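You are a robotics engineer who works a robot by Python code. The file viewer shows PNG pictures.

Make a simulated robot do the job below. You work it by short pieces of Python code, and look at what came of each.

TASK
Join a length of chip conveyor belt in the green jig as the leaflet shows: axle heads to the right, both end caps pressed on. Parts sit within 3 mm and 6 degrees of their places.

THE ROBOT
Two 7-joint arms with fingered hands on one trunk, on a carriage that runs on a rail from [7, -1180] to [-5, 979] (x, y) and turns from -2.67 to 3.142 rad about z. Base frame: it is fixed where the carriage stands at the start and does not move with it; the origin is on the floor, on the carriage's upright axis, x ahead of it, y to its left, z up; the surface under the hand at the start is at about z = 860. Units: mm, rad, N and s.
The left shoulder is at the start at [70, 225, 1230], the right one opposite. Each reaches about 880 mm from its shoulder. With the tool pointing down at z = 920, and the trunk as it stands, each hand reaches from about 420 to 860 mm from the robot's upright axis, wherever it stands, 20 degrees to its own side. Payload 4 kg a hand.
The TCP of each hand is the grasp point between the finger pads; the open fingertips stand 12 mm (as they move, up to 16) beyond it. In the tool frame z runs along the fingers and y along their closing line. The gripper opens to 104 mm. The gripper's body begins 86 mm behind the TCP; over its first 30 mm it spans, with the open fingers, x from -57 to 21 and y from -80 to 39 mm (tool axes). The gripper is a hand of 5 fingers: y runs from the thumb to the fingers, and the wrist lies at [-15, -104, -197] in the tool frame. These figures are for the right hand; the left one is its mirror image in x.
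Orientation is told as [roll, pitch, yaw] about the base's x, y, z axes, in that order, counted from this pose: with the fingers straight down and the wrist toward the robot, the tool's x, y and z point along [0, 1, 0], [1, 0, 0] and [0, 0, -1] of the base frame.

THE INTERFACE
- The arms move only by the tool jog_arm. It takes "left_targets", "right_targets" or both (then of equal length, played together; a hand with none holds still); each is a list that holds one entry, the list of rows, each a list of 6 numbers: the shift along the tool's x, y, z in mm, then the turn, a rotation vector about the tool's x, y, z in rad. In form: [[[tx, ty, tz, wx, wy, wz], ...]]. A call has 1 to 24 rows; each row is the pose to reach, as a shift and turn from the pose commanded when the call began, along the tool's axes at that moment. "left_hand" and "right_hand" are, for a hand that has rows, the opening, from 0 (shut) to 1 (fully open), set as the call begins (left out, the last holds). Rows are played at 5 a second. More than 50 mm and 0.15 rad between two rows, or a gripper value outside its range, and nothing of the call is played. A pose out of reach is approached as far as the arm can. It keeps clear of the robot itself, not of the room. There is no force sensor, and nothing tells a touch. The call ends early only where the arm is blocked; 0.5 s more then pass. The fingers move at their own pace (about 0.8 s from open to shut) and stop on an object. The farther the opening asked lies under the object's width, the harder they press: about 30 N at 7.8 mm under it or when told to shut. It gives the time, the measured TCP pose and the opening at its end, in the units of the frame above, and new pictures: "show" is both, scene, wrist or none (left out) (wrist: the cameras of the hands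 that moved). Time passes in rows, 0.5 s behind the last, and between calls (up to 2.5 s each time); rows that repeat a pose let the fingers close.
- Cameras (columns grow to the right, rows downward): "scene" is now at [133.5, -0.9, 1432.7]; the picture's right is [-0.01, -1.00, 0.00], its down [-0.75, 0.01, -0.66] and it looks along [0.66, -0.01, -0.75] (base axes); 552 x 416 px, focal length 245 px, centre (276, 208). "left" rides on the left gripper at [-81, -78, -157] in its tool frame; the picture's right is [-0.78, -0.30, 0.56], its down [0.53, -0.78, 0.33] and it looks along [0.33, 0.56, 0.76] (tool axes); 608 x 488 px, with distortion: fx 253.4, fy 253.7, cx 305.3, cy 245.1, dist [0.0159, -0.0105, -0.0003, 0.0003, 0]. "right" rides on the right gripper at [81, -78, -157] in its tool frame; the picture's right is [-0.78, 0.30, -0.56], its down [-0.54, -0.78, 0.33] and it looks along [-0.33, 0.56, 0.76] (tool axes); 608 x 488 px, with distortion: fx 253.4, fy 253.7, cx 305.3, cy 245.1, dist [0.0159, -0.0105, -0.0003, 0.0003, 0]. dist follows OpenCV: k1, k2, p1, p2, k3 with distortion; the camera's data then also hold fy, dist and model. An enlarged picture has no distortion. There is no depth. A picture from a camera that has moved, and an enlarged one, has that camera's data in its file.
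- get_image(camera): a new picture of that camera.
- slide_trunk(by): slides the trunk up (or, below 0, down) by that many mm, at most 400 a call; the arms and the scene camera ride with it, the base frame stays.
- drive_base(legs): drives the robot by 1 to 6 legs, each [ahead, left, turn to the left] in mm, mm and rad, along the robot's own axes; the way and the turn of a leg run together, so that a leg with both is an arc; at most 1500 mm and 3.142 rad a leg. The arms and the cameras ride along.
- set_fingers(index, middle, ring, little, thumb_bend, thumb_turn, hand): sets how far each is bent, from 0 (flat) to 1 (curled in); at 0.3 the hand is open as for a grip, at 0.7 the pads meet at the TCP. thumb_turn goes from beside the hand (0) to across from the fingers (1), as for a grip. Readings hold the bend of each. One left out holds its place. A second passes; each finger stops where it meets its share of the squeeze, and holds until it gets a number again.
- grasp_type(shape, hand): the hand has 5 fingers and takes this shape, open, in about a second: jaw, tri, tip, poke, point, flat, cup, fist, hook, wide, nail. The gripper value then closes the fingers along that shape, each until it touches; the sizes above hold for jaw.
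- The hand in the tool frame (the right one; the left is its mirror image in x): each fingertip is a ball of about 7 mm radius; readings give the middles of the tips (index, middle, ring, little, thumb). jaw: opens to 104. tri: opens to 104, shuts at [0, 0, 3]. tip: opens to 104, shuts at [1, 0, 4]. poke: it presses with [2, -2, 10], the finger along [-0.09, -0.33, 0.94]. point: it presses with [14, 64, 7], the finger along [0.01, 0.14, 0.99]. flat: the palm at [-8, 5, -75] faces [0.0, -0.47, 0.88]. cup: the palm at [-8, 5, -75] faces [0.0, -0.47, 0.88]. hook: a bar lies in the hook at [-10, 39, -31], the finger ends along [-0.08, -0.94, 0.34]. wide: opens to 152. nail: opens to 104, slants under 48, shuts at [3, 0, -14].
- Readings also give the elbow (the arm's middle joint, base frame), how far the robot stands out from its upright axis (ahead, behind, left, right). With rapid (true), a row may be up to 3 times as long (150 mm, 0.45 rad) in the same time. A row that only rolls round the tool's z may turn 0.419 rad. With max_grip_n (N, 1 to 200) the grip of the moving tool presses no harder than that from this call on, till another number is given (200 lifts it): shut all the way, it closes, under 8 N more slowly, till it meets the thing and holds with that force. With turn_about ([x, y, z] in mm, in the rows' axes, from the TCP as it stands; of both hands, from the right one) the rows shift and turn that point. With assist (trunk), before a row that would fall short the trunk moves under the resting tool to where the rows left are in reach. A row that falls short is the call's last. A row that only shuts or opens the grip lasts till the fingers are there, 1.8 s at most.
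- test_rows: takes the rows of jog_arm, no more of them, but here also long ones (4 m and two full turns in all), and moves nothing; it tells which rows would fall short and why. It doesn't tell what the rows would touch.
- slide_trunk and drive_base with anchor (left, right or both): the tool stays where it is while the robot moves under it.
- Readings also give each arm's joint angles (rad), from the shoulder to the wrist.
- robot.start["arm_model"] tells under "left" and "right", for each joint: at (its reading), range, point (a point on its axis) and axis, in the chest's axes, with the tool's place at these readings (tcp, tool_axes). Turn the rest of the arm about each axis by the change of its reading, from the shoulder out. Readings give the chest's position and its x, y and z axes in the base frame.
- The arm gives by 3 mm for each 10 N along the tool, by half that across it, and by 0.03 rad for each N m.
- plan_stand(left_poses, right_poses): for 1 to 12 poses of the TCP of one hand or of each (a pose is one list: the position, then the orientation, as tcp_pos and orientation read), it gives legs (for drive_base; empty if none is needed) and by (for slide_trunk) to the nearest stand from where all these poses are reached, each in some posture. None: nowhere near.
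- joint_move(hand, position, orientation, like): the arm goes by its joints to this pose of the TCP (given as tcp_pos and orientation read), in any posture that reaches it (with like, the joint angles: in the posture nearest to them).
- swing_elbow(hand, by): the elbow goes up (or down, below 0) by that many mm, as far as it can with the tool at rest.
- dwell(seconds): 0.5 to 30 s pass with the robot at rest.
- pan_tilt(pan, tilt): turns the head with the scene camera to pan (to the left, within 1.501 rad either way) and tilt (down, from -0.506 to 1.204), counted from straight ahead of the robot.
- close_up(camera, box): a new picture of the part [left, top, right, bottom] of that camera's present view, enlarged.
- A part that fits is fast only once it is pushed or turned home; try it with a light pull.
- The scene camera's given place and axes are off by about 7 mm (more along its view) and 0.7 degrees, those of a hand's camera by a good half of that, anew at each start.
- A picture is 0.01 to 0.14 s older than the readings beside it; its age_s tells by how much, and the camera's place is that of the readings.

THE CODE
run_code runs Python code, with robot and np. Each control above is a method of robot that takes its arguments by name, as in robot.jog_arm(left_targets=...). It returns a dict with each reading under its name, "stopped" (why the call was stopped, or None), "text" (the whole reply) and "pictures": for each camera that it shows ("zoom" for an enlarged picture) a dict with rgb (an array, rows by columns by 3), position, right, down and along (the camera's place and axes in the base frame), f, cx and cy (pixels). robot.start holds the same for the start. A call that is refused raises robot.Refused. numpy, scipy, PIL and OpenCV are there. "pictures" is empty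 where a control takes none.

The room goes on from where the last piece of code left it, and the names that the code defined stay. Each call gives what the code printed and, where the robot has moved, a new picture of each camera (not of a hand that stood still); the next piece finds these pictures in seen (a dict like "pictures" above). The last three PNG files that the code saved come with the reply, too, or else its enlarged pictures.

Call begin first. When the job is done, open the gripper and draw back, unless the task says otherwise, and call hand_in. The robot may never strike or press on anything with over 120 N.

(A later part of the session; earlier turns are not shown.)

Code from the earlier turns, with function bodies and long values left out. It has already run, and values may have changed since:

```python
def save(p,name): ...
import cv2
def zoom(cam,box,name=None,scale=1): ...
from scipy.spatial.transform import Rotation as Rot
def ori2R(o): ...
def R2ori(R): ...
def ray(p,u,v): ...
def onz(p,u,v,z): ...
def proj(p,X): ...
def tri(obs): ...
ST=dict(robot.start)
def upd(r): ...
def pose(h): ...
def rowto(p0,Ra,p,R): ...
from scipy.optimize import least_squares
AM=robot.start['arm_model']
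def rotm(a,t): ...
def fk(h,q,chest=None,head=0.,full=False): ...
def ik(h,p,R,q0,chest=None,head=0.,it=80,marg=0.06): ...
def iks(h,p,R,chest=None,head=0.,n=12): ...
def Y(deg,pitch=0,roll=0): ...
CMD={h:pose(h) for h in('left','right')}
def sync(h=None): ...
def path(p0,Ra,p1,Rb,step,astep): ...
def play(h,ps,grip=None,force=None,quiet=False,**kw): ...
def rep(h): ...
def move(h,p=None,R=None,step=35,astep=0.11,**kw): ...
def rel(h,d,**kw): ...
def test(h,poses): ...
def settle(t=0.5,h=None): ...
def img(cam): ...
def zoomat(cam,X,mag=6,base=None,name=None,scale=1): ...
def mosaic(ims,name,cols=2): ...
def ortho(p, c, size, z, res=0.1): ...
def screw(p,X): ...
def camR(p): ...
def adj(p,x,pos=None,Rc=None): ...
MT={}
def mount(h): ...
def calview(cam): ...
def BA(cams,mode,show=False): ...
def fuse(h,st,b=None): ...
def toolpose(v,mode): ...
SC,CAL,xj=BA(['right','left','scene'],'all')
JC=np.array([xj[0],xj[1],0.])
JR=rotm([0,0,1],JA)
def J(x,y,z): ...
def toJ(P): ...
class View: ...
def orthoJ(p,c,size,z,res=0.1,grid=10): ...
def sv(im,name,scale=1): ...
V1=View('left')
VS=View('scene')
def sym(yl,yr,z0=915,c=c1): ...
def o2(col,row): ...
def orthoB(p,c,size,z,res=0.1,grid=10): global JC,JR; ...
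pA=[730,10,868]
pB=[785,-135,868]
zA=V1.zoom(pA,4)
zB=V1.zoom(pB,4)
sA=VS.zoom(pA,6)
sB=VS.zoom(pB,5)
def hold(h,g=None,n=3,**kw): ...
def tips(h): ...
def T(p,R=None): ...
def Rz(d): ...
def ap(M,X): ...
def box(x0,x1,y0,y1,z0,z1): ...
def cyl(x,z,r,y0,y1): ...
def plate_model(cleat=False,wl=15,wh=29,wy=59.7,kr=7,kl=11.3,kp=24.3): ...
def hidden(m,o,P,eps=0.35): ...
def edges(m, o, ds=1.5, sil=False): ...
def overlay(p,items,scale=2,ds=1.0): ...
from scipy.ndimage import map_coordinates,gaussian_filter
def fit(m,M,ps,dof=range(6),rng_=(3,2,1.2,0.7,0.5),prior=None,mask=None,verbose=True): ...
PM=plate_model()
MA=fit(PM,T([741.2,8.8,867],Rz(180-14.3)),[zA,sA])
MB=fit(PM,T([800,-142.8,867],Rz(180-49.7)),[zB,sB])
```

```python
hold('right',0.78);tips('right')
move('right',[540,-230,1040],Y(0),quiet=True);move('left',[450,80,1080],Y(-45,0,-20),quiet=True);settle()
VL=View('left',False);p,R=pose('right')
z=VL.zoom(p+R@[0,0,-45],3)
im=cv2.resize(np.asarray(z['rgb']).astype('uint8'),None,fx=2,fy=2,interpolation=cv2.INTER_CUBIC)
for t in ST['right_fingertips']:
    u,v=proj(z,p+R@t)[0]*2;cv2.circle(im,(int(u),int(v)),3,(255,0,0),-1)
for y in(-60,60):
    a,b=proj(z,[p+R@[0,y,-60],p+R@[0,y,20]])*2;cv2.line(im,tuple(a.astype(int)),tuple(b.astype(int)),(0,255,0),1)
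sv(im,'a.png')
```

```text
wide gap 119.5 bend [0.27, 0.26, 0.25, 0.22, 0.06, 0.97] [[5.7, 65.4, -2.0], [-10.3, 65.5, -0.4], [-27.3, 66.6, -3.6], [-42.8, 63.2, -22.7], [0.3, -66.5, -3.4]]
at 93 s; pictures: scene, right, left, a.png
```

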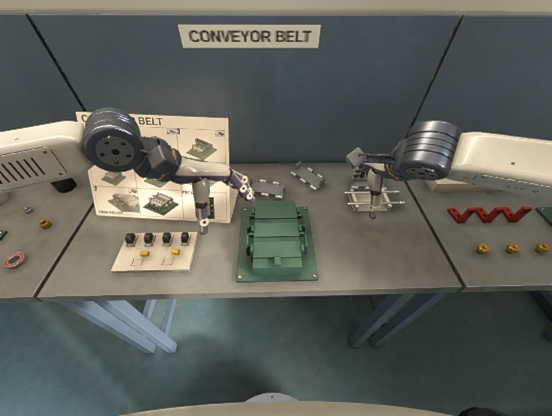

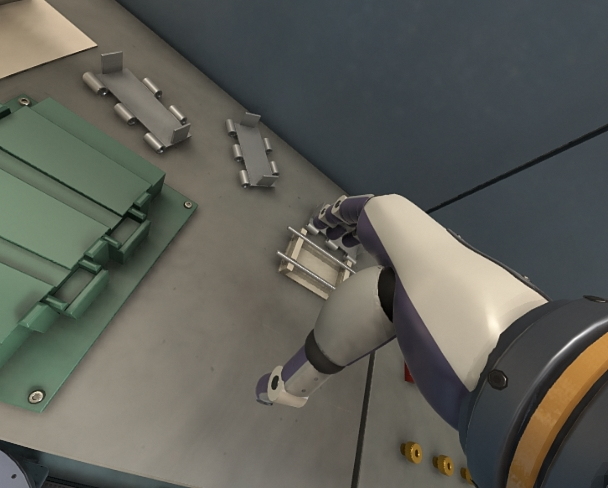

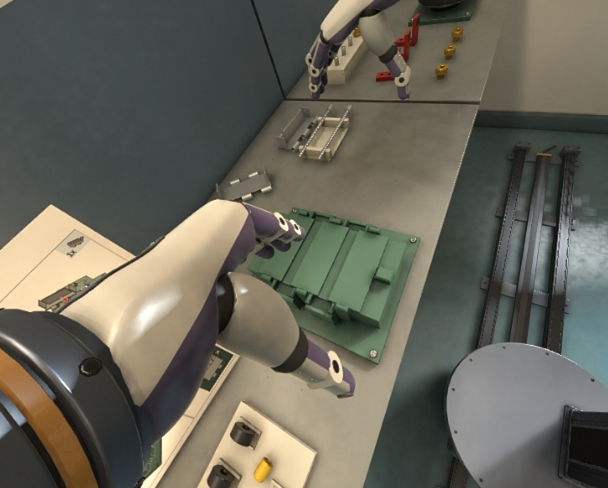

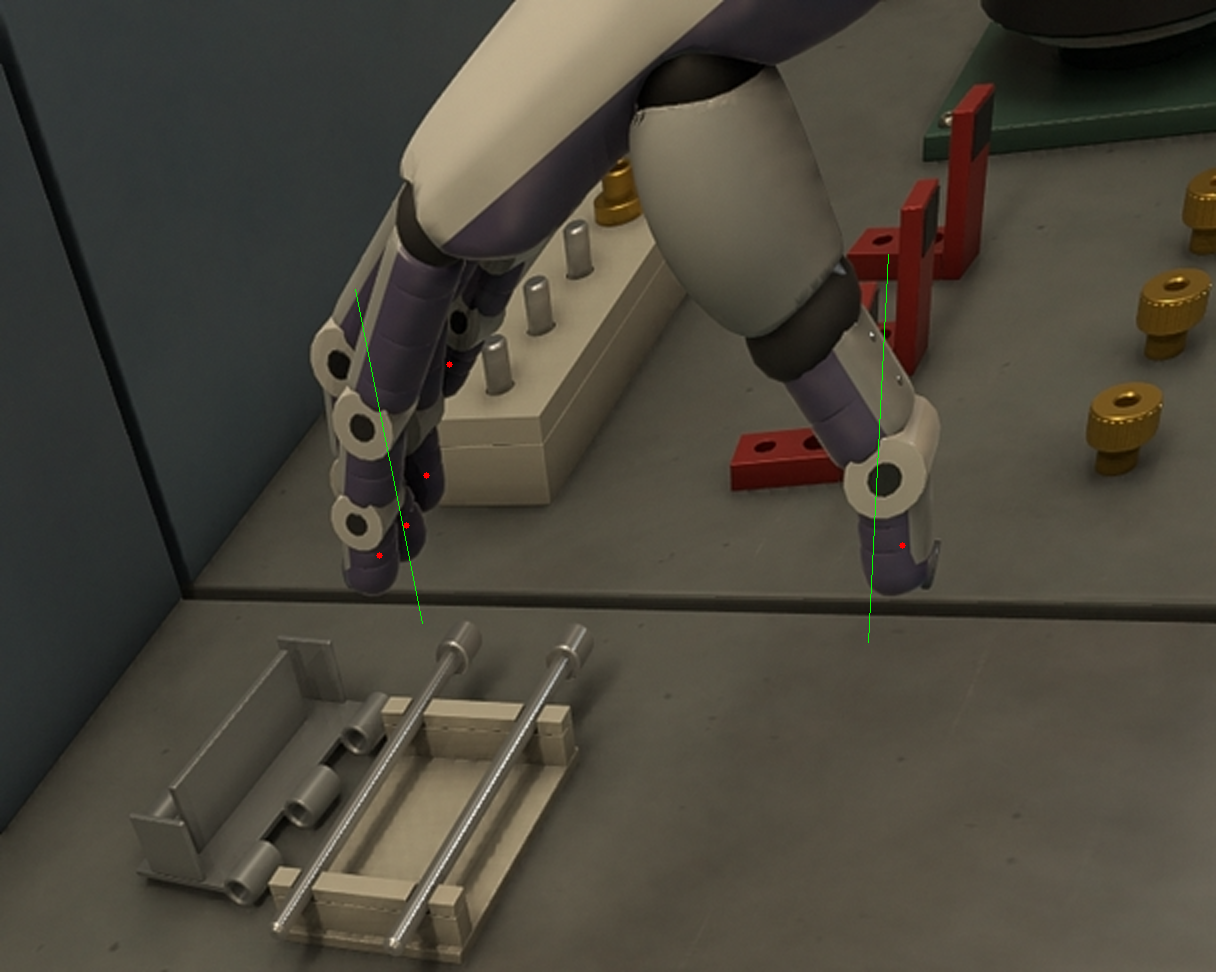

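```python
def drawballs(z,Ps,r=7,scale=1):
    im=cv2.resize(np.asarray(z['rgb']).astype('uint8'),None,fx=scale,fy=scale,interpolation=cv2.INTER_CUBIC)
    for P_ in Ps:
        d=P_-z['position'];d/=np.linalg.norm(d);a=np.cross(d,[1,0.1,0]);a/=np.linalg.norm(a);b=np.cross(d,a)
        for u,v in (proj(z,[P_+r*(a*np.cos(t)+b*np.sin(t)) for t in np.arange(0,6.28,0.2)])+.5)*scale-.5: cv2.circle(im,(int(u),int(v)),1,(255,0,0),-1)
    return im
VR=View('right');VS=View('scene');VL=View('left');p,R=VR.tp
Ps=[p+R@t for t in ST['right_fingertips']]
mosaic([drawballs(V.zoom(Ps[i],6),Ps) for V in(VR,VL,VS) for i in(0,4)],'a.png')
```

```text
right screws [0, 1, 2] corr [-0.31 -0.1  -0.21 -0.05 -1.02  0.37] res [-0.01 -0.   -0.01 -0.01  0.01  0.  ]
scene screws [0, 1, 2, 3] corr [-0.35  0.7   0.    1.07  0.41 -0.29] res [-0.05 -0.05  0.01  0.01  0.04 -0.05  0.    0.1 ]
left screws [0, 1, 3] corr [ 0.28  0.14 -0.68  0.75 -1.29  0.61] res [ 0.03  0.15 -0.11 -0.11  0.1  -0.03]
at 93 s; pictures: a.png
```

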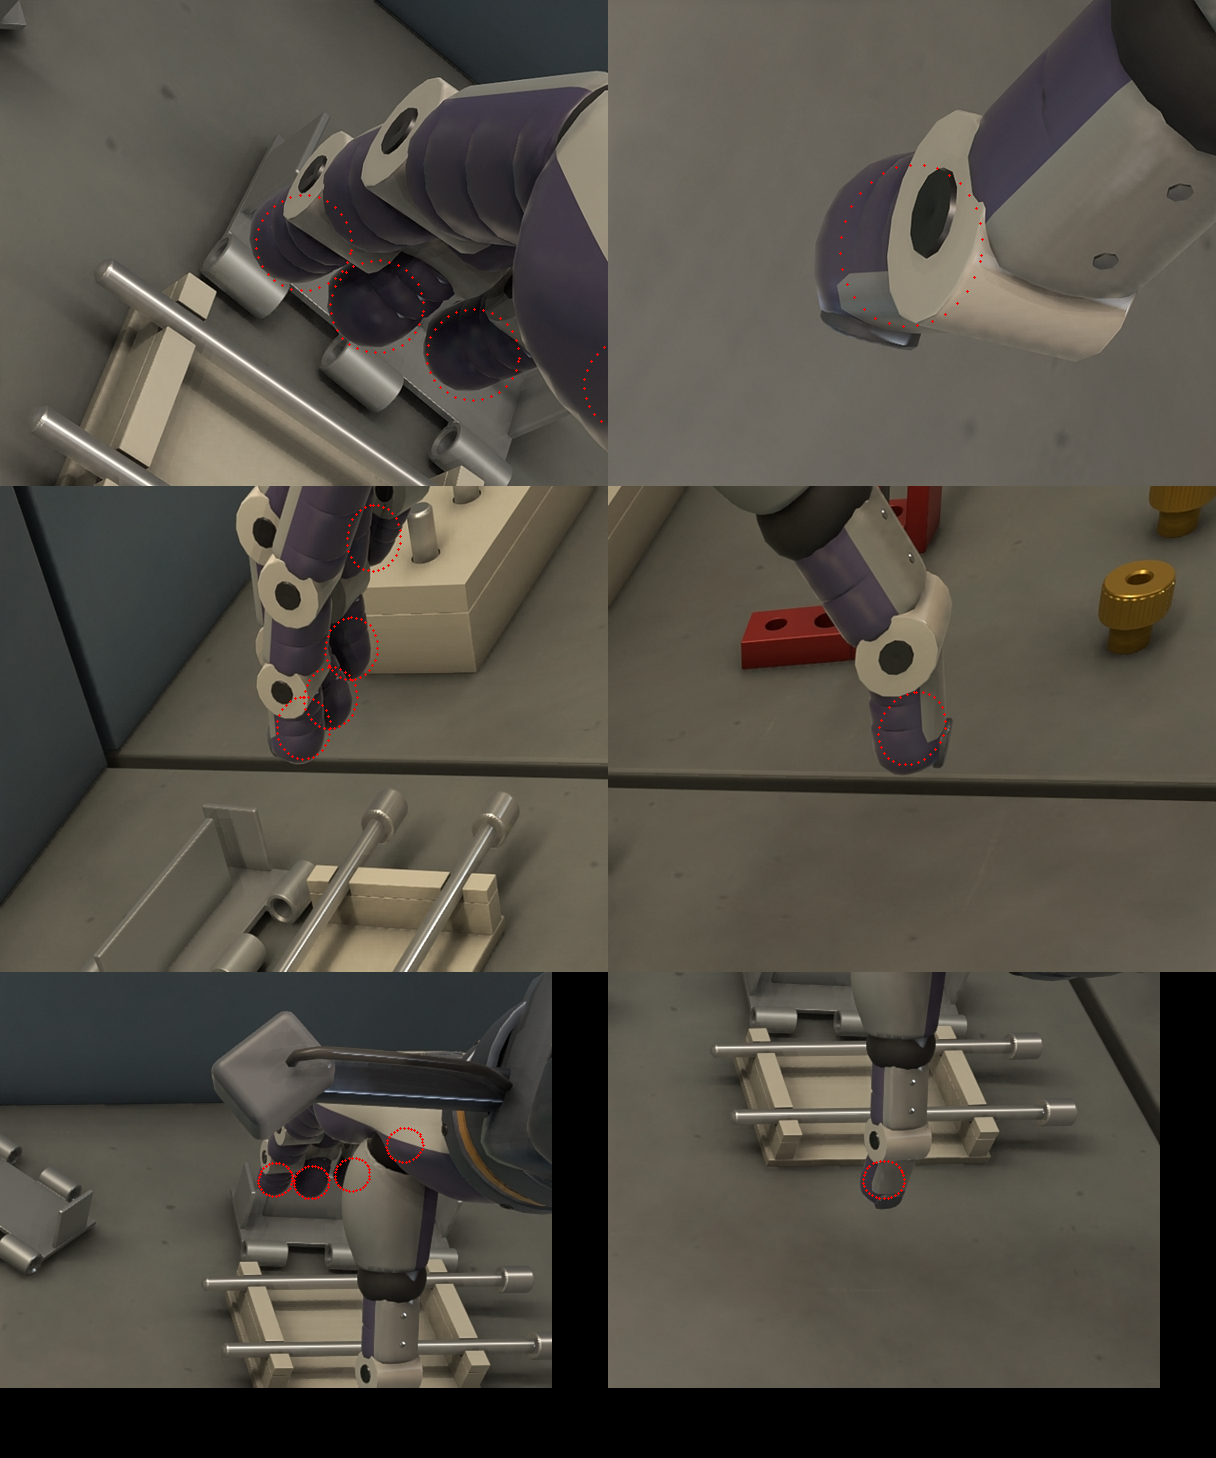

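```python
def best(h,p,R,chest,head,q0,n=25):
    # best joint margin along the self-motion, staying in the wrist branch of q0
    rg=np.array(AM[h]['range']);bst=None
    q,ok,pts=ik(h,p,R,q0,chest,head,marg=0.0)
    if not ok: return None
    for k in range(n):
        mg=np.minimum(q-rg[:,0],rg[:,1]-q);g=np.where(q-rg[:,0]<rg[:,1]-q,1,-1)*np.exp(-mg*4)
        pp,RR,pts,axs=fk(h,q,chest,head,True);Jm=np.vstack([np.cross(axs,pp-pts).T/300,axs.T]);N=np.linalg.svd(Jm)[2][-1]
        q2,ok,pts=ik(h,p,R,q+N*np.clip(N@g*1.5,-0.1,0.1),chest,head,marg=0.0)
        if ok: q=q2
    return q,np.minimum(q-rg[:,0],rg[:,1]-q).min(),fk(h,q,chest,head,True)[2][3]
qR=np.array(ST['right_joint angles']);print(qR)
for nm,P,yw in [('A',[742,9,889],75.4),('B',[799,-143,889],41),('C',[765,-340,889],87)]:
  for hd in(30,45,60):
    for cy in(0,-150,-300):
        r=best('right',P,Y(yw),np.array([0,cy,1200]),np.radians(hd),qR)
        if r: print(nm,hd,cy,r[0],round(r[1],2),r[2])
for x in(465,591):
  for hd in(0,-20,20):
    for cy in(0,150,300):
        r=best('right',[x,-17,941],Y(-90),np.array([0,cy,1200]),np.radians(hd),qR+[0,0,0,0,1,0,1.5])
        if r: print(x,hd,cy,r[0],round(r[1],2),r[2])
```

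```text
[ 1.8   1.03 -1.85  2.1  -2.12  1.15 -1.92]
A 60 0 [-0.51  2.12 -0.77  1.48 -2.35 -0.66 -2.11] 0.44 [ 533.7  -118.63 1338.55]
B 30 -300 [ 1.45  0.53 -1.73  0.87 -1.64  0.7  -2.93] 0.08 [ 511.01 -445.16 1160.1 ]
B 45 -150 [ 1.35  1.36 -1.65  1.38 -1.65  0.63 -3.  ] 0.0 [ 502.98 -429.51 1178.88]
B 45 -300 [ 1.47  1.01 -1.77  1.21 -1.78  0.67 -2.72] 0.28 [ 543.34 -467.53 1176.26]
B 60 -300 [ 1.27  1.45 -1.57  1.41 -1.84  0.66 -2.68] 0.32 [ 548.89 -469.62 1181.96]
C 45 -150 [-1.    2.08 -0.44  0.94 -2.54 -1.17 -2.16] 0.15 [ 522.18 -372.34 1270.2 ]
C 60 -150 [-0.52  1.87 -1.14  0.93 -2.4  -1.27 -2.3 ] 0.47 [ 539.96 -324.73 1268.69]
C 60 -300 [-0.65  2.06 -0.79  1.22 -2.42 -0.97 -2.19] 0.44 [ 545.69 -417.56 1309.13]
465 0 0 [ 1.87 -0.05 -2.1   1.57 -1.3   1.69 -0.11] 0.31 [ 396.31 -189.59 1290.79]
465 0 150 [ 1.92  0.36 -2.18  1.9  -1.49  1.67 -0.16] 0.34 [ 378.12 -179.93 1300.13]
465 0 300 [ 1.9   0.83 -2.18  2.02 -1.8   1.74 -0.43] 0.27 [ 301.29 -165.78 1267.12]
465 -20 0 [ 1.64 -0.4  -1.85  1.21 -1.61  1.92 -0.35] 0.0 [ 326.94 -198.23 1216.49]
465 -20 150 [ 1.85 -0.06 -2.07  1.57 -1.51  1.67 -0.39] 0.34 [ 309.76 -160.86 1285.3 ]
465 -20 300 [ 1.85  0.31 -2.11  1.7  -1.72  1.63 -0.58] 0.38 [ 258.58 -127.14 1280.21]
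465 20 0 [ 1.92  0.39 -2.18  1.9  -1.3   1.68  0.12] 0.33 [ 468.82 -189.95 1298.16]
465 20 150 [ 1.95  0.89 -2.24  2.19 -1.58  1.79  0.  ] 0.22 [ 431.2  -203.56 1271.97]
465 20 300 [ 1.64  1.5  -1.86  2.27 -2.    1.98 -0.47] 0.03 [ 299.65 -189.72 1197.11]
591 0 0 [ 1.72 -0.14 -2.08  1.   -1.46  1.78 -0.52] 0.23 [ 402.21 -161.95 1240.43]
591 0 150 [ 1.8   0.26 -2.13  1.38 -1.57  1.69 -0.54] 0.31 [ 396.59 -145.96 1265.43]
591 0 300 [ 1.79  0.63 -2.1   1.5  -1.79  1.67 -0.72] 0.33 [ 350.8  -110.55 1251.93]
591 -20 150 [ 1.64 -0.25 -1.96  0.87 -1.73  1.74 -0.84] 0.15 [ 328.65 -101.47 1215.38]
591 -20 300 [ 1.68  0.08 -2.    1.05 -1.8   1.64 -0.95] 0.37 [ 305.03  -58.65 1228.09]
591 20 0 [ 1.84  0.38 -2.18  1.47 -1.41  1.73 -0.26] 0.27 [ 475.05 -184.93 1274.37]
591 20 150 [ 1.88  0.81 -2.19  1.75 -1.65  1.76 -0.36] 0.24 [ 446.45 -177.87 1263.45]
591 20 300 [ 1.82  1.24 -2.06  1.81 -1.95  1.82 -0.67] 0.19 [ 368.06 -141.88 1222.07]
at 93 s; pictures: none, as the robot has not moved
```

```python
qF=np.array([1.4,0.8,-1.5,1.4,1.3,-1.0,0.3])
for nm,P,yw in [('A',[742,9,889],75.4),('B',[799,-143,889],41),('C',[765,-340,889],87)]:
  for hd in(20,30,45):
    for cy in(150,0,-150,-300):
        r=best('right',P,Y(yw),np.array([0,cy,1200]),np.radians(hd),qF)
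        if r: print(nm,hd,cy,r[0],round(r[1],2),r[2])
for x in(465,591):
  for hd in(0,-20,20):
    for cy in(150,300):
        r=best('right',[x,-17,941],Y(-90),np.array([0,cy,1200]),np.radians(hd),np.array([1.8,.6,-2.1,1.6,1.4,-1.7,2.5]))
        if r: print(x,hd,cy,r[0],round(r[1],2),r[2])
```

```text
A 20 150 [ 1.14  0.88 -1.13  0.98  1.85 -1.14 -1.06] 0.86 [ 428.37 -201.01 1112.55]
A 20 0 [ 1.22  0.63 -1.22  0.95  1.72 -1.04 -0.82] 0.91 [ 460.86 -268.27 1109.22]
A 20 -150 [ 1.31  0.22 -1.25  0.56  1.67 -1.   -0.8 ] 0.53 [ 468.15 -277.57 1119.44]
A 30 150 [ 0.97  1.18 -1.03  1.15  1.94 -1.07 -1.04] 0.93 [ 435.11 -214.67 1126.63]
A 30 0 [ 1.13  0.94 -1.19  1.17  1.75 -0.98 -0.75] 1.03 [ 476.53 -289.63 1115.89]
A 30 -150 [ 1.24  0.59 -1.25  0.93  1.63 -0.95 -0.6 ] 0.9 [ 501.8  -319.45 1111.38]
A 45 150 [ 1.16  1.63 -1.55  1.29  2.37 -0.87 -1.24] 0.5 [ 449.38 -200.43 1200.44]
A 45 0 [ 0.94  1.39 -1.16  1.38  1.95 -0.82 -0.77] 0.91 [ 490.85 -295.98 1160.35]
A 45 -150 [ 1.12  1.06 -1.23  1.25  1.67 -0.86 -0.48] 1.14 [ 530.44 -343.38 1126.73]
A 45 -300 [ 1.25  0.63 -1.25  0.84  1.56 -0.9  -0.46] 0.8 [ 532.55 -346.52 1116.07]
B 20 150 [ 1.12  0.99 -1.08  0.77  1.76 -0.98 -0.78] 0.74 [ 411.47 -231.32 1121.37]
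B 20 0 [ 1.2   0.87 -1.24  0.99  1.56 -0.86 -0.35] 0.96 [ 434.89 -343.51 1120.77]
B 20 -150 [ 1.27  0.59 -1.31  0.92  1.36 -0.84 -0.07] 0.89 [ 466.61 -402.89 1117.53]
B 20 -300 [ 1.35  0.12 -1.33  0.41  1.35 -0.81 -0.12] 0.38 [ 462.6  -394.28 1129.52]
B 30 150 [ 0.91  1.29 -1.01  0.94  1.93 -0.89 -0.78] 0.9 [ 414.81 -242.49 1141.36]
B 30 0 [ 1.1   1.17 -1.22  1.17  1.62 -0.79 -0.3 ] 1.14 [ 443.63 -357.31 1138.26]
B 30 -150 [ 1.2   0.91 -1.3   1.15  1.34 -0.82  0.05] 1.12 [ 484.44 -425.38 1124.45]
B 30 -300 [ 1.29  0.53 -1.33  0.87  1.22 -0.84  0.17] 0.83 [ 503.85 -447.58 1119.73]
B 45 150 [ 1.47  1.71 -1.91  1.02  2.39 -0.76 -0.99] 0.47 [ 428.78 -219.36 1195.95]
B 45 0 [ 0.99  1.61 -1.38  1.32  1.94 -0.59 -0.4 ] 0.92 [ 455.48 -344.17 1198.94]
B 45 -150 [ 1.06  1.35 -1.29  1.38  1.43 -0.7   0.13] 1.13 [ 499.18 -432.68 1160.28]
B 45 -300 [ 1.19  1.01 -1.31  1.21  1.19 -0.82  0.36] 1.18 [ 535.88 -473.99 1131.37]
C 20 -150 [ 1.26  0.72 -1.12  0.48  1.9  -1.42 -1.54] 0.44 [ 456.24 -447.52 1125.29]
C 20 -300 [ 1.27  0.54 -1.15  0.59  1.83 -1.27 -1.28] 0.55 [ 469.3  -538.17 1117.8 ]
C 30 -150 [ 1.07  1.07 -1.02  0.77  1.98 -1.36 -1.45] 0.65 [ 457.9  -480.04 1123.12]
C 30 -300 [ 1.14  0.89 -1.11  0.9   1.88 -1.21 -1.17] 0.8 [ 482.24 -574.02 1114.05]
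C 45 -150 [ 0.65  1.52 -0.99  0.94  2.42 -1.2  -1.58] 0.44 [ 469.12 -477.88 1178.66]
C 45 -300 [ 0.81  1.34 -0.94  1.13  2.08 -1.08 -1.19] 0.78 [ 493.3  -587.95 1144.23]
465 0 150 [ 1.96  0.33 -2.23  1.9   1.68 -1.62  2.97] 0.03 [ 376.69 -171.73 1312.08]
465 0 300 [ 1.87  0.85 -2.13  2.02  1.33 -1.77  2.71] 0.24 [ 300.13 -169.05 1258.77]
465 -20 150 [ 1.86 -0.07 -2.08  1.56  1.64 -1.66  2.75] 0.25 [ 309.65 -159.43 1286.95]
465 -20 300 [ 1.83  0.32 -2.09  1.7   1.4  -1.65  2.56] 0.36 [ 258.03 -130.28 1274.26]
465 20 300 [ 1.59  1.5  -1.82  2.27  1.15 -1.98  2.67] 0.02 [ 299.53 -189.77 1196.1 ]
591 0 150 [ 1.8   0.26 -2.12  1.38  1.56 -1.7   2.61] 0.31 [ 396.71 -146.7  1264.01]
591 0 300 [ 1.77  0.63 -2.07  1.5   1.33 -1.69  2.42] 0.32 [ 350.36 -112.36 1247.61]
591 -20 150 [ 1.63 -0.24 -1.94  0.87  1.39 -1.76  2.3 ] 0.16 [ 328.7  -102.59 1212.64]
591 -20 300 [ 1.66  0.08 -1.97  1.05  1.32 -1.65  2.19] 0.36 [ 304.68  -60.43 1223.91]
591 20 150 [ 1.86  0.82 -2.16  1.75  1.48 -1.78  2.78] 0.22 [ 446.45 -179.43 1259.84]
591 20 300 [ 1.79  1.25 -2.03  1.81  1.18 -1.83  2.47] 0.18 [ 367.7  -142.46 1218.82]
at 93 s; pictures: none, as the robot has not moved
```

```python
def sync(h=None):
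    for k in ([h] if h else ['left','right']): CMD[k]=fuse(k,ST,img(k))
move('left',[400,340,1130],Y(0))
move('right',[520,-260,1130],Y(0))
r=best('right',[520,-260,1130],Y(0),np.array(ST['chest position']),0,qF);print(r)
rr_=upd(robot.joint_move(hand='right',position=[520,-260,1130],orientation=[0,0,0],like=[float(a) for a in r[0]]));print(rr_['text'])
sync('right')
```

```text
left t 95.1 p [ 401.3  339.9 1129.4] ori [-0.23  0.06  0.11] err [ 1.3 -0.1 -0.6] [-0.23  0.06  0.11] gap 103.9 elb [69.3, 567.0, 1240.4]
right t 96.3 p [ 519.1 -257.8 1130.9] ori [ 0.23 -0.34 -0.23] err [-0.9  2.2  0.9] [ 0.23 -0.34 -0.23] gap 119.5 elb [216.3, -529.4, 1299.7]
(array([ 1.81,  1.15, -1.54,  2.11,  1.24, -1.36,  1.  ]), np.float64(0.40059870118325236), array([ 224.72, -526.95, 1273.88]))
clock: 101.1
left_tcp_pos: [402.5, 341.5, 1130.9]
left_orientation: [-0.002, 0.001, 0.001]
left_finger_gap: 103.9
left_shape: jaw
left_bend: [0.3, 0.3, 0.3, 0.3, 0.3, 0.97]
left_fingertips: [[-6.2, 57.9, 2.8], [10.9, 59.1, 4.5], [27.8, 60.2, 0.7], [43.2, 56.9, -18.4], [-0.5, -59.2, 2.0]]
left_joint angles: [1.951, 1.63, -1.583, 2.402, 1.375, -1.372, 0.792]
left_elbow: [70.0, 565.8, 1239.1]
right_tcp_pos: [520.4, -260.3, 1130.3]
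right_orientation: [0.0, 0.002, 0.001]
right_finger_gap: 119.5
right_shape: wide
right_bend: [0.27, 0.26, 0.25, 0.22, 0.06, 0.98]
right_fingertips: [[5.7, 65.4, -2.0], [-10.3, 65.5, -0.4], [-27.3, 66.6, -3.6], [-42.8, 63.2, -22.7], [0.3, -66.5, -3.4]]
right_joint angles: [1.738, 1.145, -1.477, 2.112, 1.225, -1.382, 0.99]
right_elbow: [223.2, -527.3, 1268.1]
trunk travel left (down, up): [-734.0, 206.0]
robot x, y, heading: [-0.9, -0.3, 0.001]
stands out: [601.0, 228.0, 1200.0, 1401.0]
chest position: [-0.1, 1.0, 1239.7]
chest axes: [[1.0, 0.0, 0.0001], [0.0, 1.0, 0.0], [-0.0001, 0.0, 1.0]]
head pan, tilt: [-0.01, 0.852]
at 101 s; pictures: scene, right, left
```

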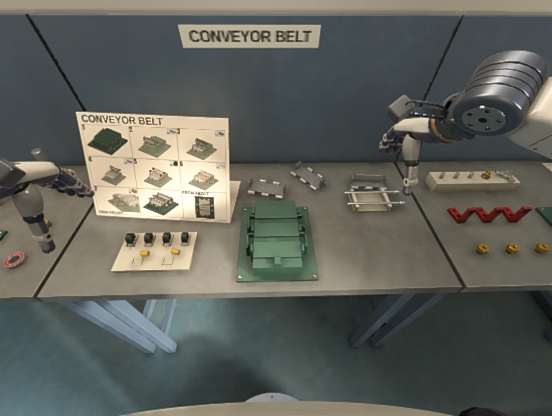

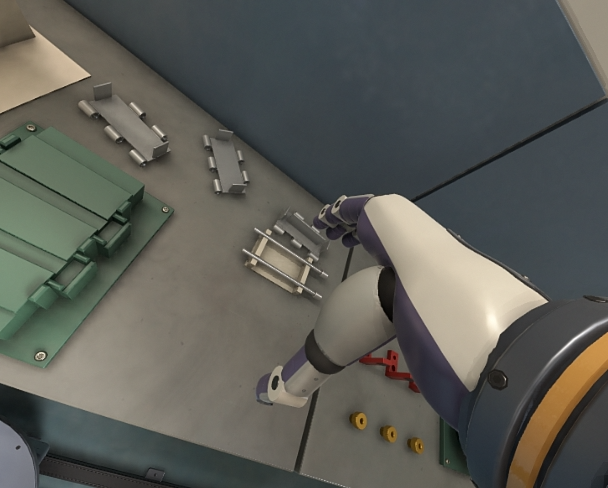

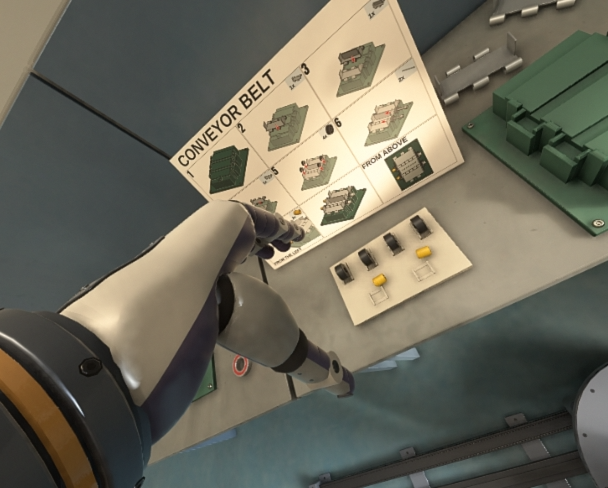

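```python
zoom('scene',[78,118,138,163],'c.png',1)
def base(y=None,hd=None,anchor=None,look=(560,-17,915)):
    x0,y0,h0=ST['robot x, y, heading'];kw={} if anchor is None else dict(anchor=anchor);legs=[]
    hd=h0 if hd is None else np.radians(hd)
    if y is not None and abs(y-y0)>3:
        d=np.array([-(y-y0)*0.00556,y-y0]);legs.append([float(d[0]*np.cos(h0)+d[1]*np.sin(h0)),float(-d[0]*np.sin(h0)+d[1]*np.cos(h0)),0.])
    if abs(hd-h0)>0.005: legs.append([0.,0.,float(hd-h0)])
    if legs:
        r=upd(robot.drive_base(legs=legs,**kw));print('base',r['stopped'],ST['robot x, y, heading'],[l for l in r['text'].split('\n') if ':' not in l or 'short' in l or 'cut' in l])
    if look is not None: lookat(look)
    settle();sync()
def lookat(X):
    c=np.array(ST['chest position']);h0=ST['robot x, y, heading'][2];d=np.array(X,float)-c-[0,0,215]
    upd(robot.pan_tilt(pan=float(np.arctan2(d[1],d[0])-h0),tilt=float(min(1.2,np.arctan2(-d[2],np.hypot(d[0],d[1])-110)))))
base(0,25)
rep('right');rep('left')
def plate_grasp(M,sgn,dx=2.5,zt=21.5):
    # tool pose for the wide grip across the wings; sgn=+1: tool y along the plate's +y
    Rt=np.array([[0,sgn,0],[sgn,0,0],[0,0,-1.]]).T.copy();Rt=np.array([[sgn*-1.,0,0],[0,sgn,0],[0,0,-1.]]).T
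    return M@T(np.array([0,0,zt-2])+Rt@[dx,0,0],Rt)
MA=T([741.7,8.7,867],Rz(165.4));G=plate_grasp(MA,-1);print(G[:3,3],np.degrees(R2ori(G[:3,:3])))
test('right',[(G[:3,3]+[-60,-40,130],G[:3,:3]),(G[:3,3]+[0,0,60],G[:3,:3]),(G[:3,3],G[:3,:3])])
```

```text
base None [0.0, 2.9, 0.432] []
right t 105.0 p [ 579.9  -15.5 1130. ] ori [ 0.06  0.06 24.98] err [-0.61  0.75  0.53] [0.06 0.03 0.  ] gap 119.5 elb [428.8, -381.1, 1268.4]
left t 105.0 p [ 220.4  477.9 1129.4] ori [-0.06  0.17 24.92] err [ 0.33 -0.52 -0.21] [-0.01  0.13  0.06] gap 103.9 elb [-175.9, 540.2, 1239.8]
[739.28   9.33 886.5 ] [ 0.   0.  75.4]
every row is in reach
right fingertips at the last pose, as now bent (base frame): [[751.0, 74.0, 889.0], [767.0, 70.0, 887.0], [783.0, 67.0, 891.0], [798.0, 59.0, 910.0], [723.0, -56.0, 890.0]]
at 105 s; pictures: scene, right, left, c.png
```

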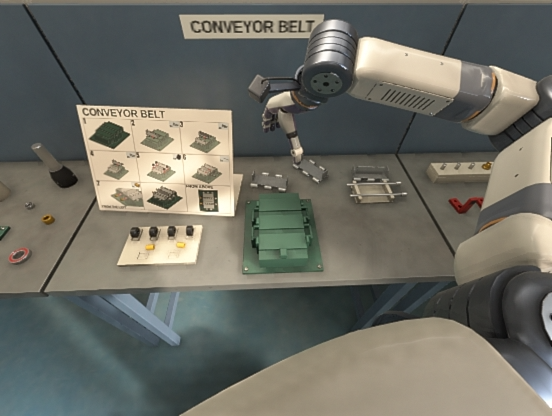

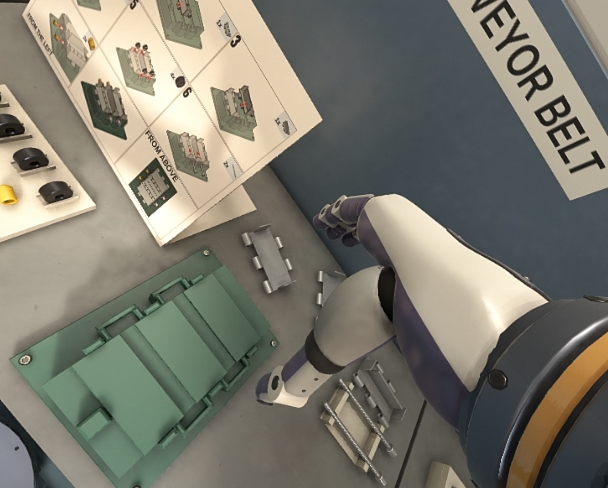

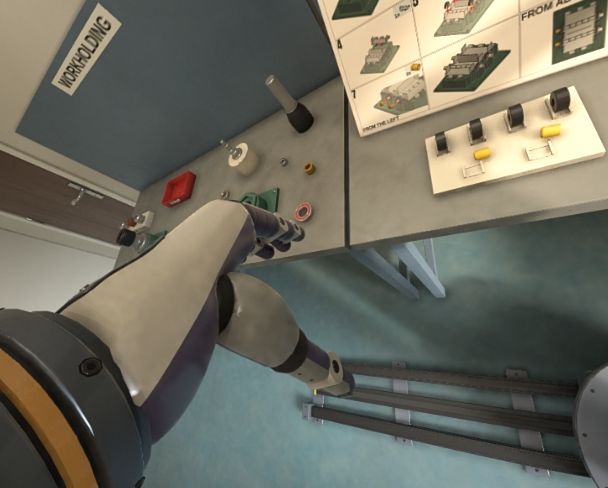

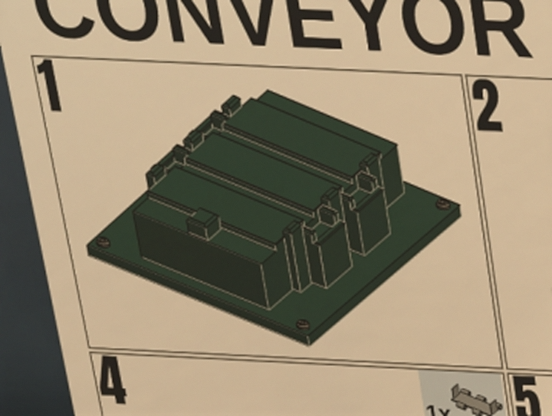

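```python
move('right',[660,-40,1040],Y(60),grip=0.9,quiet=True)
move('right',G[:3,3]+[0,0,45],G[:3,:3],step=25);settle()
VR=View('right');VS=View('scene')
def camtool(V):
    # tool pose implied by a refined wrist view
    h=V.cam;x=CAL[h];Rc=V.R@Rot.from_rotvec(x[3:]).as_matrix().T;Rt=Rc@MT[h][1].T
    return T(V.pos-Rc@x[:3]-Rt@MT[h][0],Rt)
def show(M,n=''): print(n,M[:3,3],np.degrees(Rot.from_matrix(M[:3,:3]).as_euler('xyz')))
zr=[VR.zoom(ap(MA,[0,y,5]),4) for y in(-35,35)];zs=VS.zoom(ap(MA,[0,0,5]),6)
PM=plate_model(wl=14,wh=28.5)
MA2=fit(PM,MA,zr+[zs,zA,sA])
Tt=camtool(VR);print(Tt[:3,3],np.degrees(R2ori(Tt[:3,:3])),CMD['right'][0]);tips('right')
print(ap(np.linalg.inv(MA2)@Tt,ST['right_fingertips']))
mosaic([overlay(z,[(PM,MA2)],1) for z in zr+[zs]],'a.png')
```

```text
right t 108.4 p [740.   10.3 932.4] ori [ 0.    0.11 75.17] err [0.72 0.97 0.9 ] [-0.11  0.03 -0.23] gap 135.8 elb [475.0, -285.2, 1173.5]
right screws [2] corr [ 0.52  0.03  0.26 -0.16  1.29  0.15] res [0.03 0.  ]
scene screws [0, 1, 2, 3] corr [-0.13  0.87  0.06  1.17  0.09 -0.28] res [-0.02 -0.04 -0.04  0.01  0.07 -0.06 -0.01  0.09]
fit [741.56   8.75 867.05] [  0.41   0.3  165.33] med 0.033 n 2791
[740.89  10.24 931.37] [-0.14  0.1  75.09] [739.28   9.33 931.5 ]
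wide gap 135.8 bend [0.2, 0.21, 0.19, 0.08, 0.0, 1.0] [[5.8, 75.6, -7.4], [-11.2, 76.0, -6.4], [-27.8, 76.5, -10.9], [-44.4, 73.0, -30.4], [-0.5, -76.2, -7.6]]
[[  6.16 -76.4   72.15]
 [-10.84 -76.73  71.1 ]
 [-27.45 -77.14  75.56]
 [-44.09 -73.47  94.99]
 [  0.48  75.43  71.52]]
at 109 s; pictures: scene, right, a.png
```

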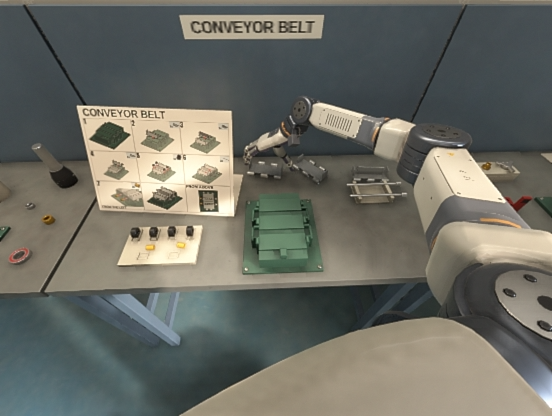

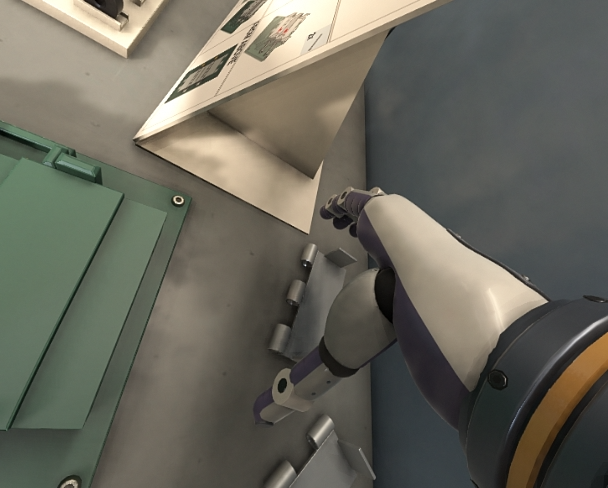

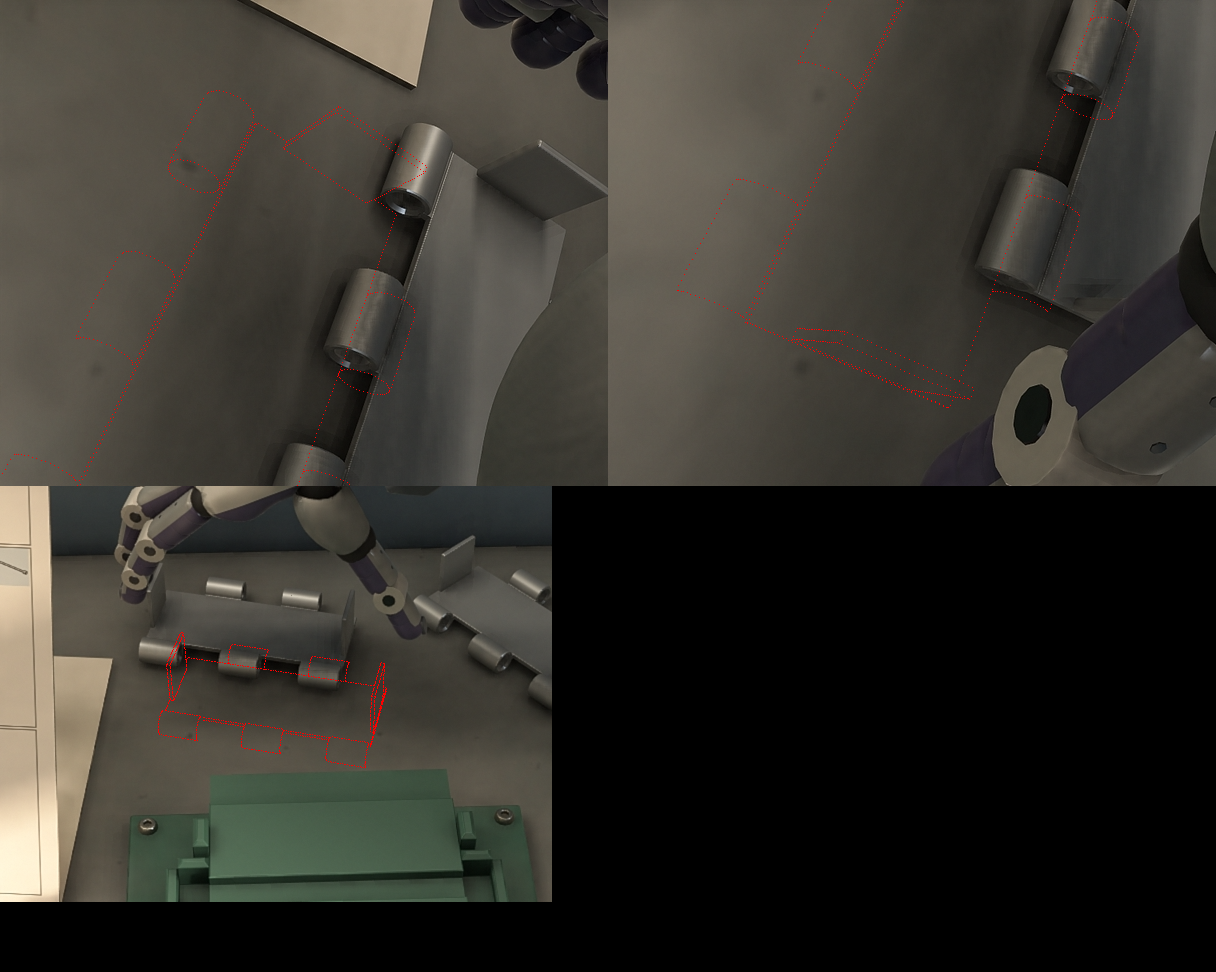

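```python
zs=VS.zoom([790,15,870],6)
sv(orthoB(zs,[790,15],(170,170),868,0.25),'a.png')
sB2=VS.zoom(ap(MB,[0,0,0]),6)
sv(overlay(sB2,[(PM,MB)],1),'b.png')
print(ST['right_joint angles'],ST['right_elbow'])
```

```text
[1.3, 0.808, -1.438, 1.08, 1.878, -0.925, -0.787] [475.9, -282.9, 1179.5]
at 109 s; pictures: a.png, b.png
```

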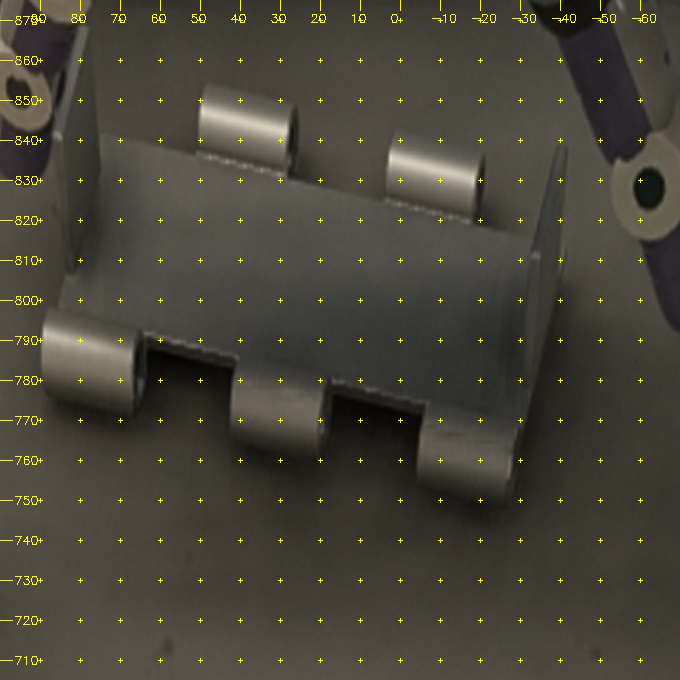

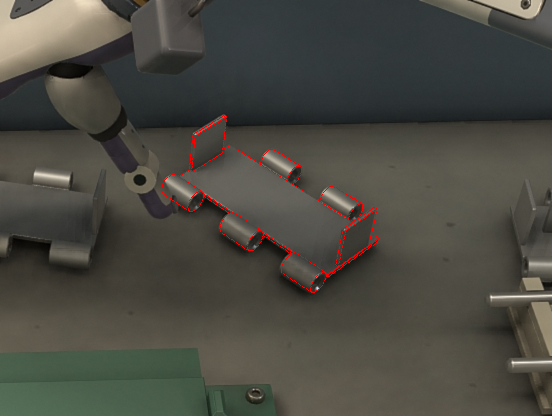

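```python
MA=T([804,23,867],Rz(166))
zr=[VR.zoom(ap(MA,[0,y,5]),3) for y in(0,)]
MA=fit(PM,MA,zr+[zs],dof=(0,1,5));MA2=fit(PM,MA,zr+[zs])
mosaic([overlay(z,[(PM,MA)],1) for z in zr+[zs]],'a.png')
print('foot',onz(VR.b,309,234,862),onz(VR.b,134,140,861))
G=plate_grasp(MA,-1);print(G[:3,3],np.degrees(R2ori(G[:3,:3])))
test('right',[(G[:3,3]+[0,0,45],G[:3,:3]),(G[:3,3],G[:3,:3])])
print(best('right',G[:3,3],G[:3,:3],np.array(ST['chest position']),ST['robot x, y, heading'][2],ST['right_joint angles']))
```

```text
fit [804.59  22.23 867.  ] [  0.     0.   165.92] med 0.061 n 1224
fit [804.19  22.18 867.51] [  0.63   0.32 165.59] med 0.051 n 1226
foot [785.65 106.29 862.  ] [592.55 126.64 861.  ]
[802.16  22.84 886.5 ] [ 0.    0.   75.92]
every row is in reach
right fingertips at the last pose, as now bent (base frame): [[815.0, 97.0, 894.0], [832.0, 93.0, 893.0], [848.0, 90.0, 898.0], [863.0, 82.0, 918.0], [784.0, -51.0, 895.0]]
(array([ 1.27,  0.35, -1.02,  0.18,  1.71, -1.13, -1.3 ]), np.float64(0.14979066179206563), array([ 483.36, -136.85, 1155.19]))
at 109 s; pictures: scene, a.png
```

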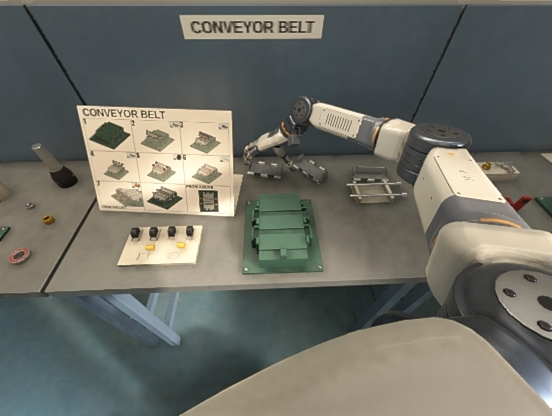

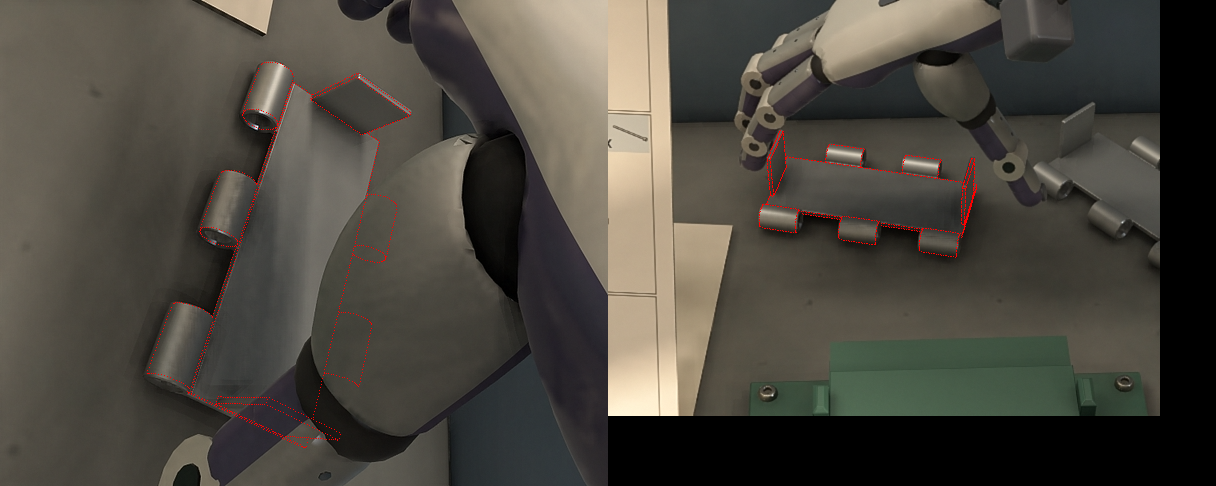

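```python
move('right',[700,-30,1000],quiet=True)
base(None,40,anchor='right',look=(680,-20,880))
upd(robot.slide_trunk(by=-40,anchor='right'));settle();sync();rep('right')
move('right',[760,0,960],G[:3,:3],quiet=True,step=25)
move('right',G[:3,3]+[0,0,35],G[:3,:3],step=20);settle()
VR=View('right');VS=View('scene')
zr=[VR.zoom(ap(MA,[0,y,5]),3) for y in(0,)];zs=VS.zoom(ap(MA,[0,0,5]),6)
MA2=fit(PM,MA,zr+[zs],dof=(0,1,5));fit(PM,MA,zr,dof=(0,1,5))
Tt=camtool(VR);print(Tt[:3,3],np.degrees(R2ori(Tt[:3,:3])),CMD['right'][0]);tips('right')
print(ap(np.linalg.inv(MA2)@Tt,ST['right_fingertips']))
mosaic([overlay(z,[(PM,MA2)],1) for z in zr+[zs]],'a.png')
```

```text
base None [1.7, -0.3, 0.707] []
right t 116.2 p [702.6 -29.6 998.5] ori [ 0.06  0.06 75.46] err [ 0.27 -0.87  0.48] [-0.02  0.03 -0.07] gap 135.8 elb [453.7, -351.1, 1196.8]
right t 119.1 p [803.3  23.2 921.2] ori [ 0.11 -0.06 75.97] err [ 1.14  0.36 -0.3 ] [0.08 0.1  0.05] gap 135.8 elb [516.7, -239.8, 1157.6]
right screws [2] corr [ 0.1  -0.2   0.03  0.3   0.21  0.32] res [ 0.01 -0.01]
scene screws [0, 1, 2, 3] corr [-0.72  0.69  0.07  1.19  0.92 -0.45] res [-0.01 -0.05 -0.05 -0.01  0.11 -0.04 -0.05  0.1 ]
fit [803.87  22.4  867.  ] [  0.     0.   165.87] med 0.104 n 1265
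fit [803.58  22.39 867.  ] [  0.     0.   166.01] med 0.115 n 684
[803.12  24.52 921.4 ] [ 0.1  -0.05 76.05] [802.16  22.84 921.5 ]
wide gap 135.8 bend [0.2, 0.21, 0.19, 0.08, 0.0, 1.0] [[5.8, 75.6, -7.4], [-11.2, 76.0, -6.4], [-27.8, 76.5, -10.9], [-44.4, 73.0, -30.4], [-0.5, -76.2, -7.6]]
[[  7.27 -77.44  61.87]
 [ -9.72 -77.9   60.84]
 [-26.33 -78.45  65.31]
 [-42.98 -74.98  84.78]
 [  0.48  74.34  61.93]]
at 120 s; pictures: scene, right, left, a.png
```

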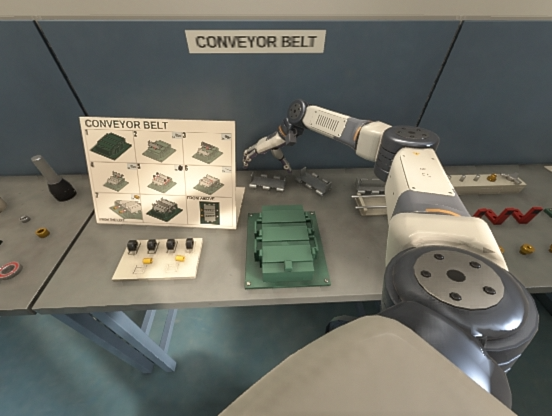

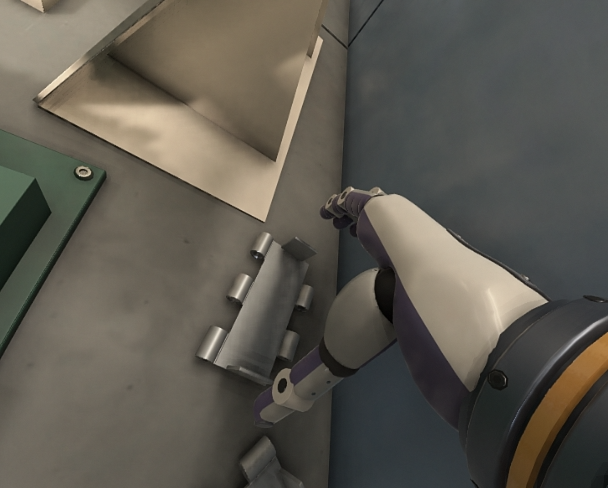

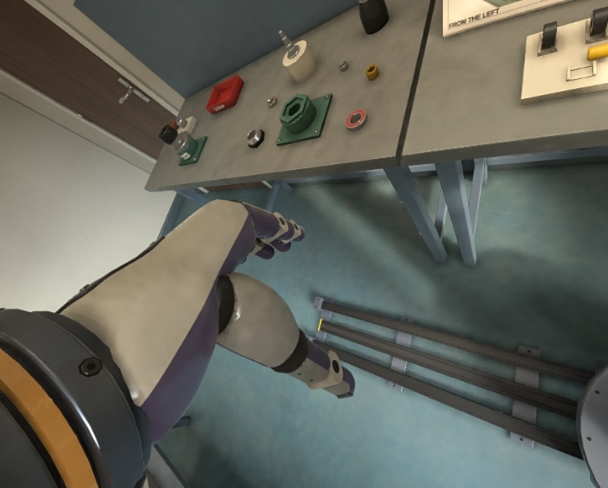

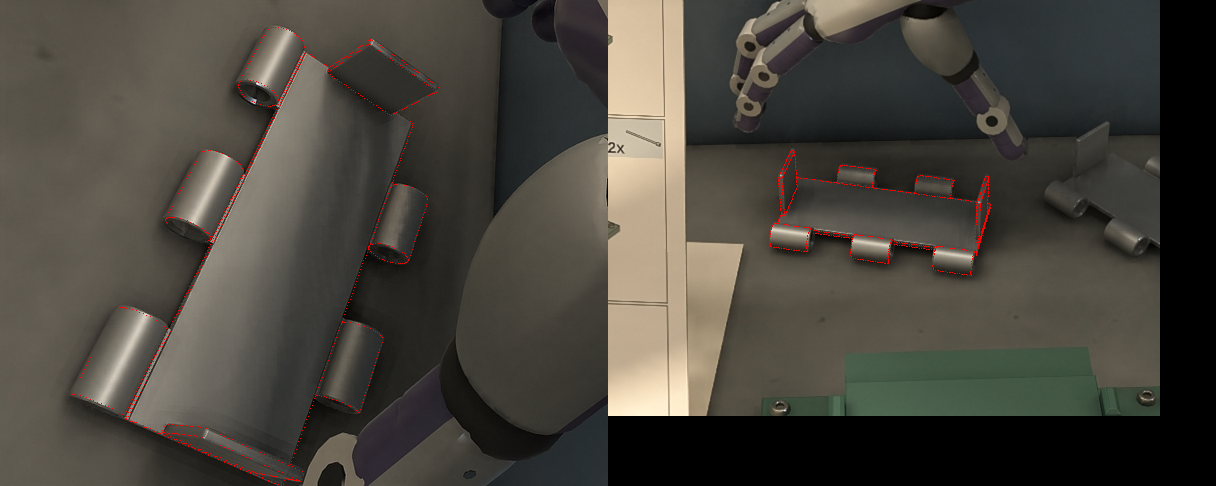

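```python
MA=MA2;G=plate_grasp(MA,-1,zt=21)
d=G[:3,3]-Tt[:3,3];print(d)
rel('right',d,step=10)
hold('right',0.72,6,force=20);tips('right');rep('right')
rel('right',[0,0,20],step=6);settle();tips('right')
VR=View('right');VS=View('scene');Tt=camtool(VR)
M0=MA.copy();M0[2,3]+=20
zr=[VR.zoom(ap(M0,[0,y,5]),3) for y in(-25,25)];zs=VS.zoom(ap(M0,[0,0,5]),6)
M1=fit(PM,M0,zr+[zs])
mosaic([overlay(z,[(PM,M1)],1) for z in zr+[zs]],'a.png')
print(ap(np.linalg.inv(M1)@Tt,ST['right_fingertips']))
```

```text
[ -1.68  -1.5  -35.4 ]
right t 120.8 p [802.1  20.7 887.2] ori [ 0.11 -0.06 75.97] err [ 1.61 -0.64  1.1 ] [0.08 0.1  0.05] gap 135.8 elb [516.3, -238.2, 1149.3]
wide gap 112.0 bend [0.25, 0.28, 0.31, 0.32, 0.13, 0.97] [[6.1, 66.2, 0.2], [-11.0, 62.8, 0.8], [-27.0, 58.5, -0.4], [-43.2, 55.5, -19.4], [1.1, -68.2, -2.4]]
right t 123.1 p [802.   20.9 889.9] ori [ 0.06 -0.52 75.92] err [ 1.51 -0.44  3.8 ] [ 0.51 -0.07 -0.01] gap 112.0 elb [515.3, -237.4, 1149.8]
right t 124.4 p [803.  22. 907.] ori [ 0.11  0.17 75.97] err [2.51 0.66 0.9 ] [-0.14  0.15  0.05] gap 112.7 elb [518.2, -241.2, 1152.9]
wide gap 114.4 bend [0.27, 0.28, 0.31, 0.32, 0.05, 0.97] [[6.5, 63.6, -0.1], [-10.6, 61.6, 2.4], [-27.0, 58.5, -0.4], [-43.2, 55.5, -19.4], [0.2, -68.4, -2.4]]
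right screws [2] corr [ 0.26  0.11  0.26 -0.3   0.74 -0.01] res [0.02 0.01]
scene screws [0, 1, 2, 3] corr [-0.47  1.09  0.12  1.81  0.59 -0.44] res [-0.03 -0.03 -0.05 -0.02  0.1  -0.05 -0.02  0.1 ]
fit [804.32  19.99 884.62] [  0.84   1.66 166.48] med 0.063 n 1662
[[  7.4  -65.44  23.4 ]
 [ -9.6  -63.36  20.36]
 [-26.06 -60.1   22.62]
 [-42.8  -56.71  41.08]
 [  2.03  66.62  23.66]]
at 125 s; pictures: scene, right, a.png
```

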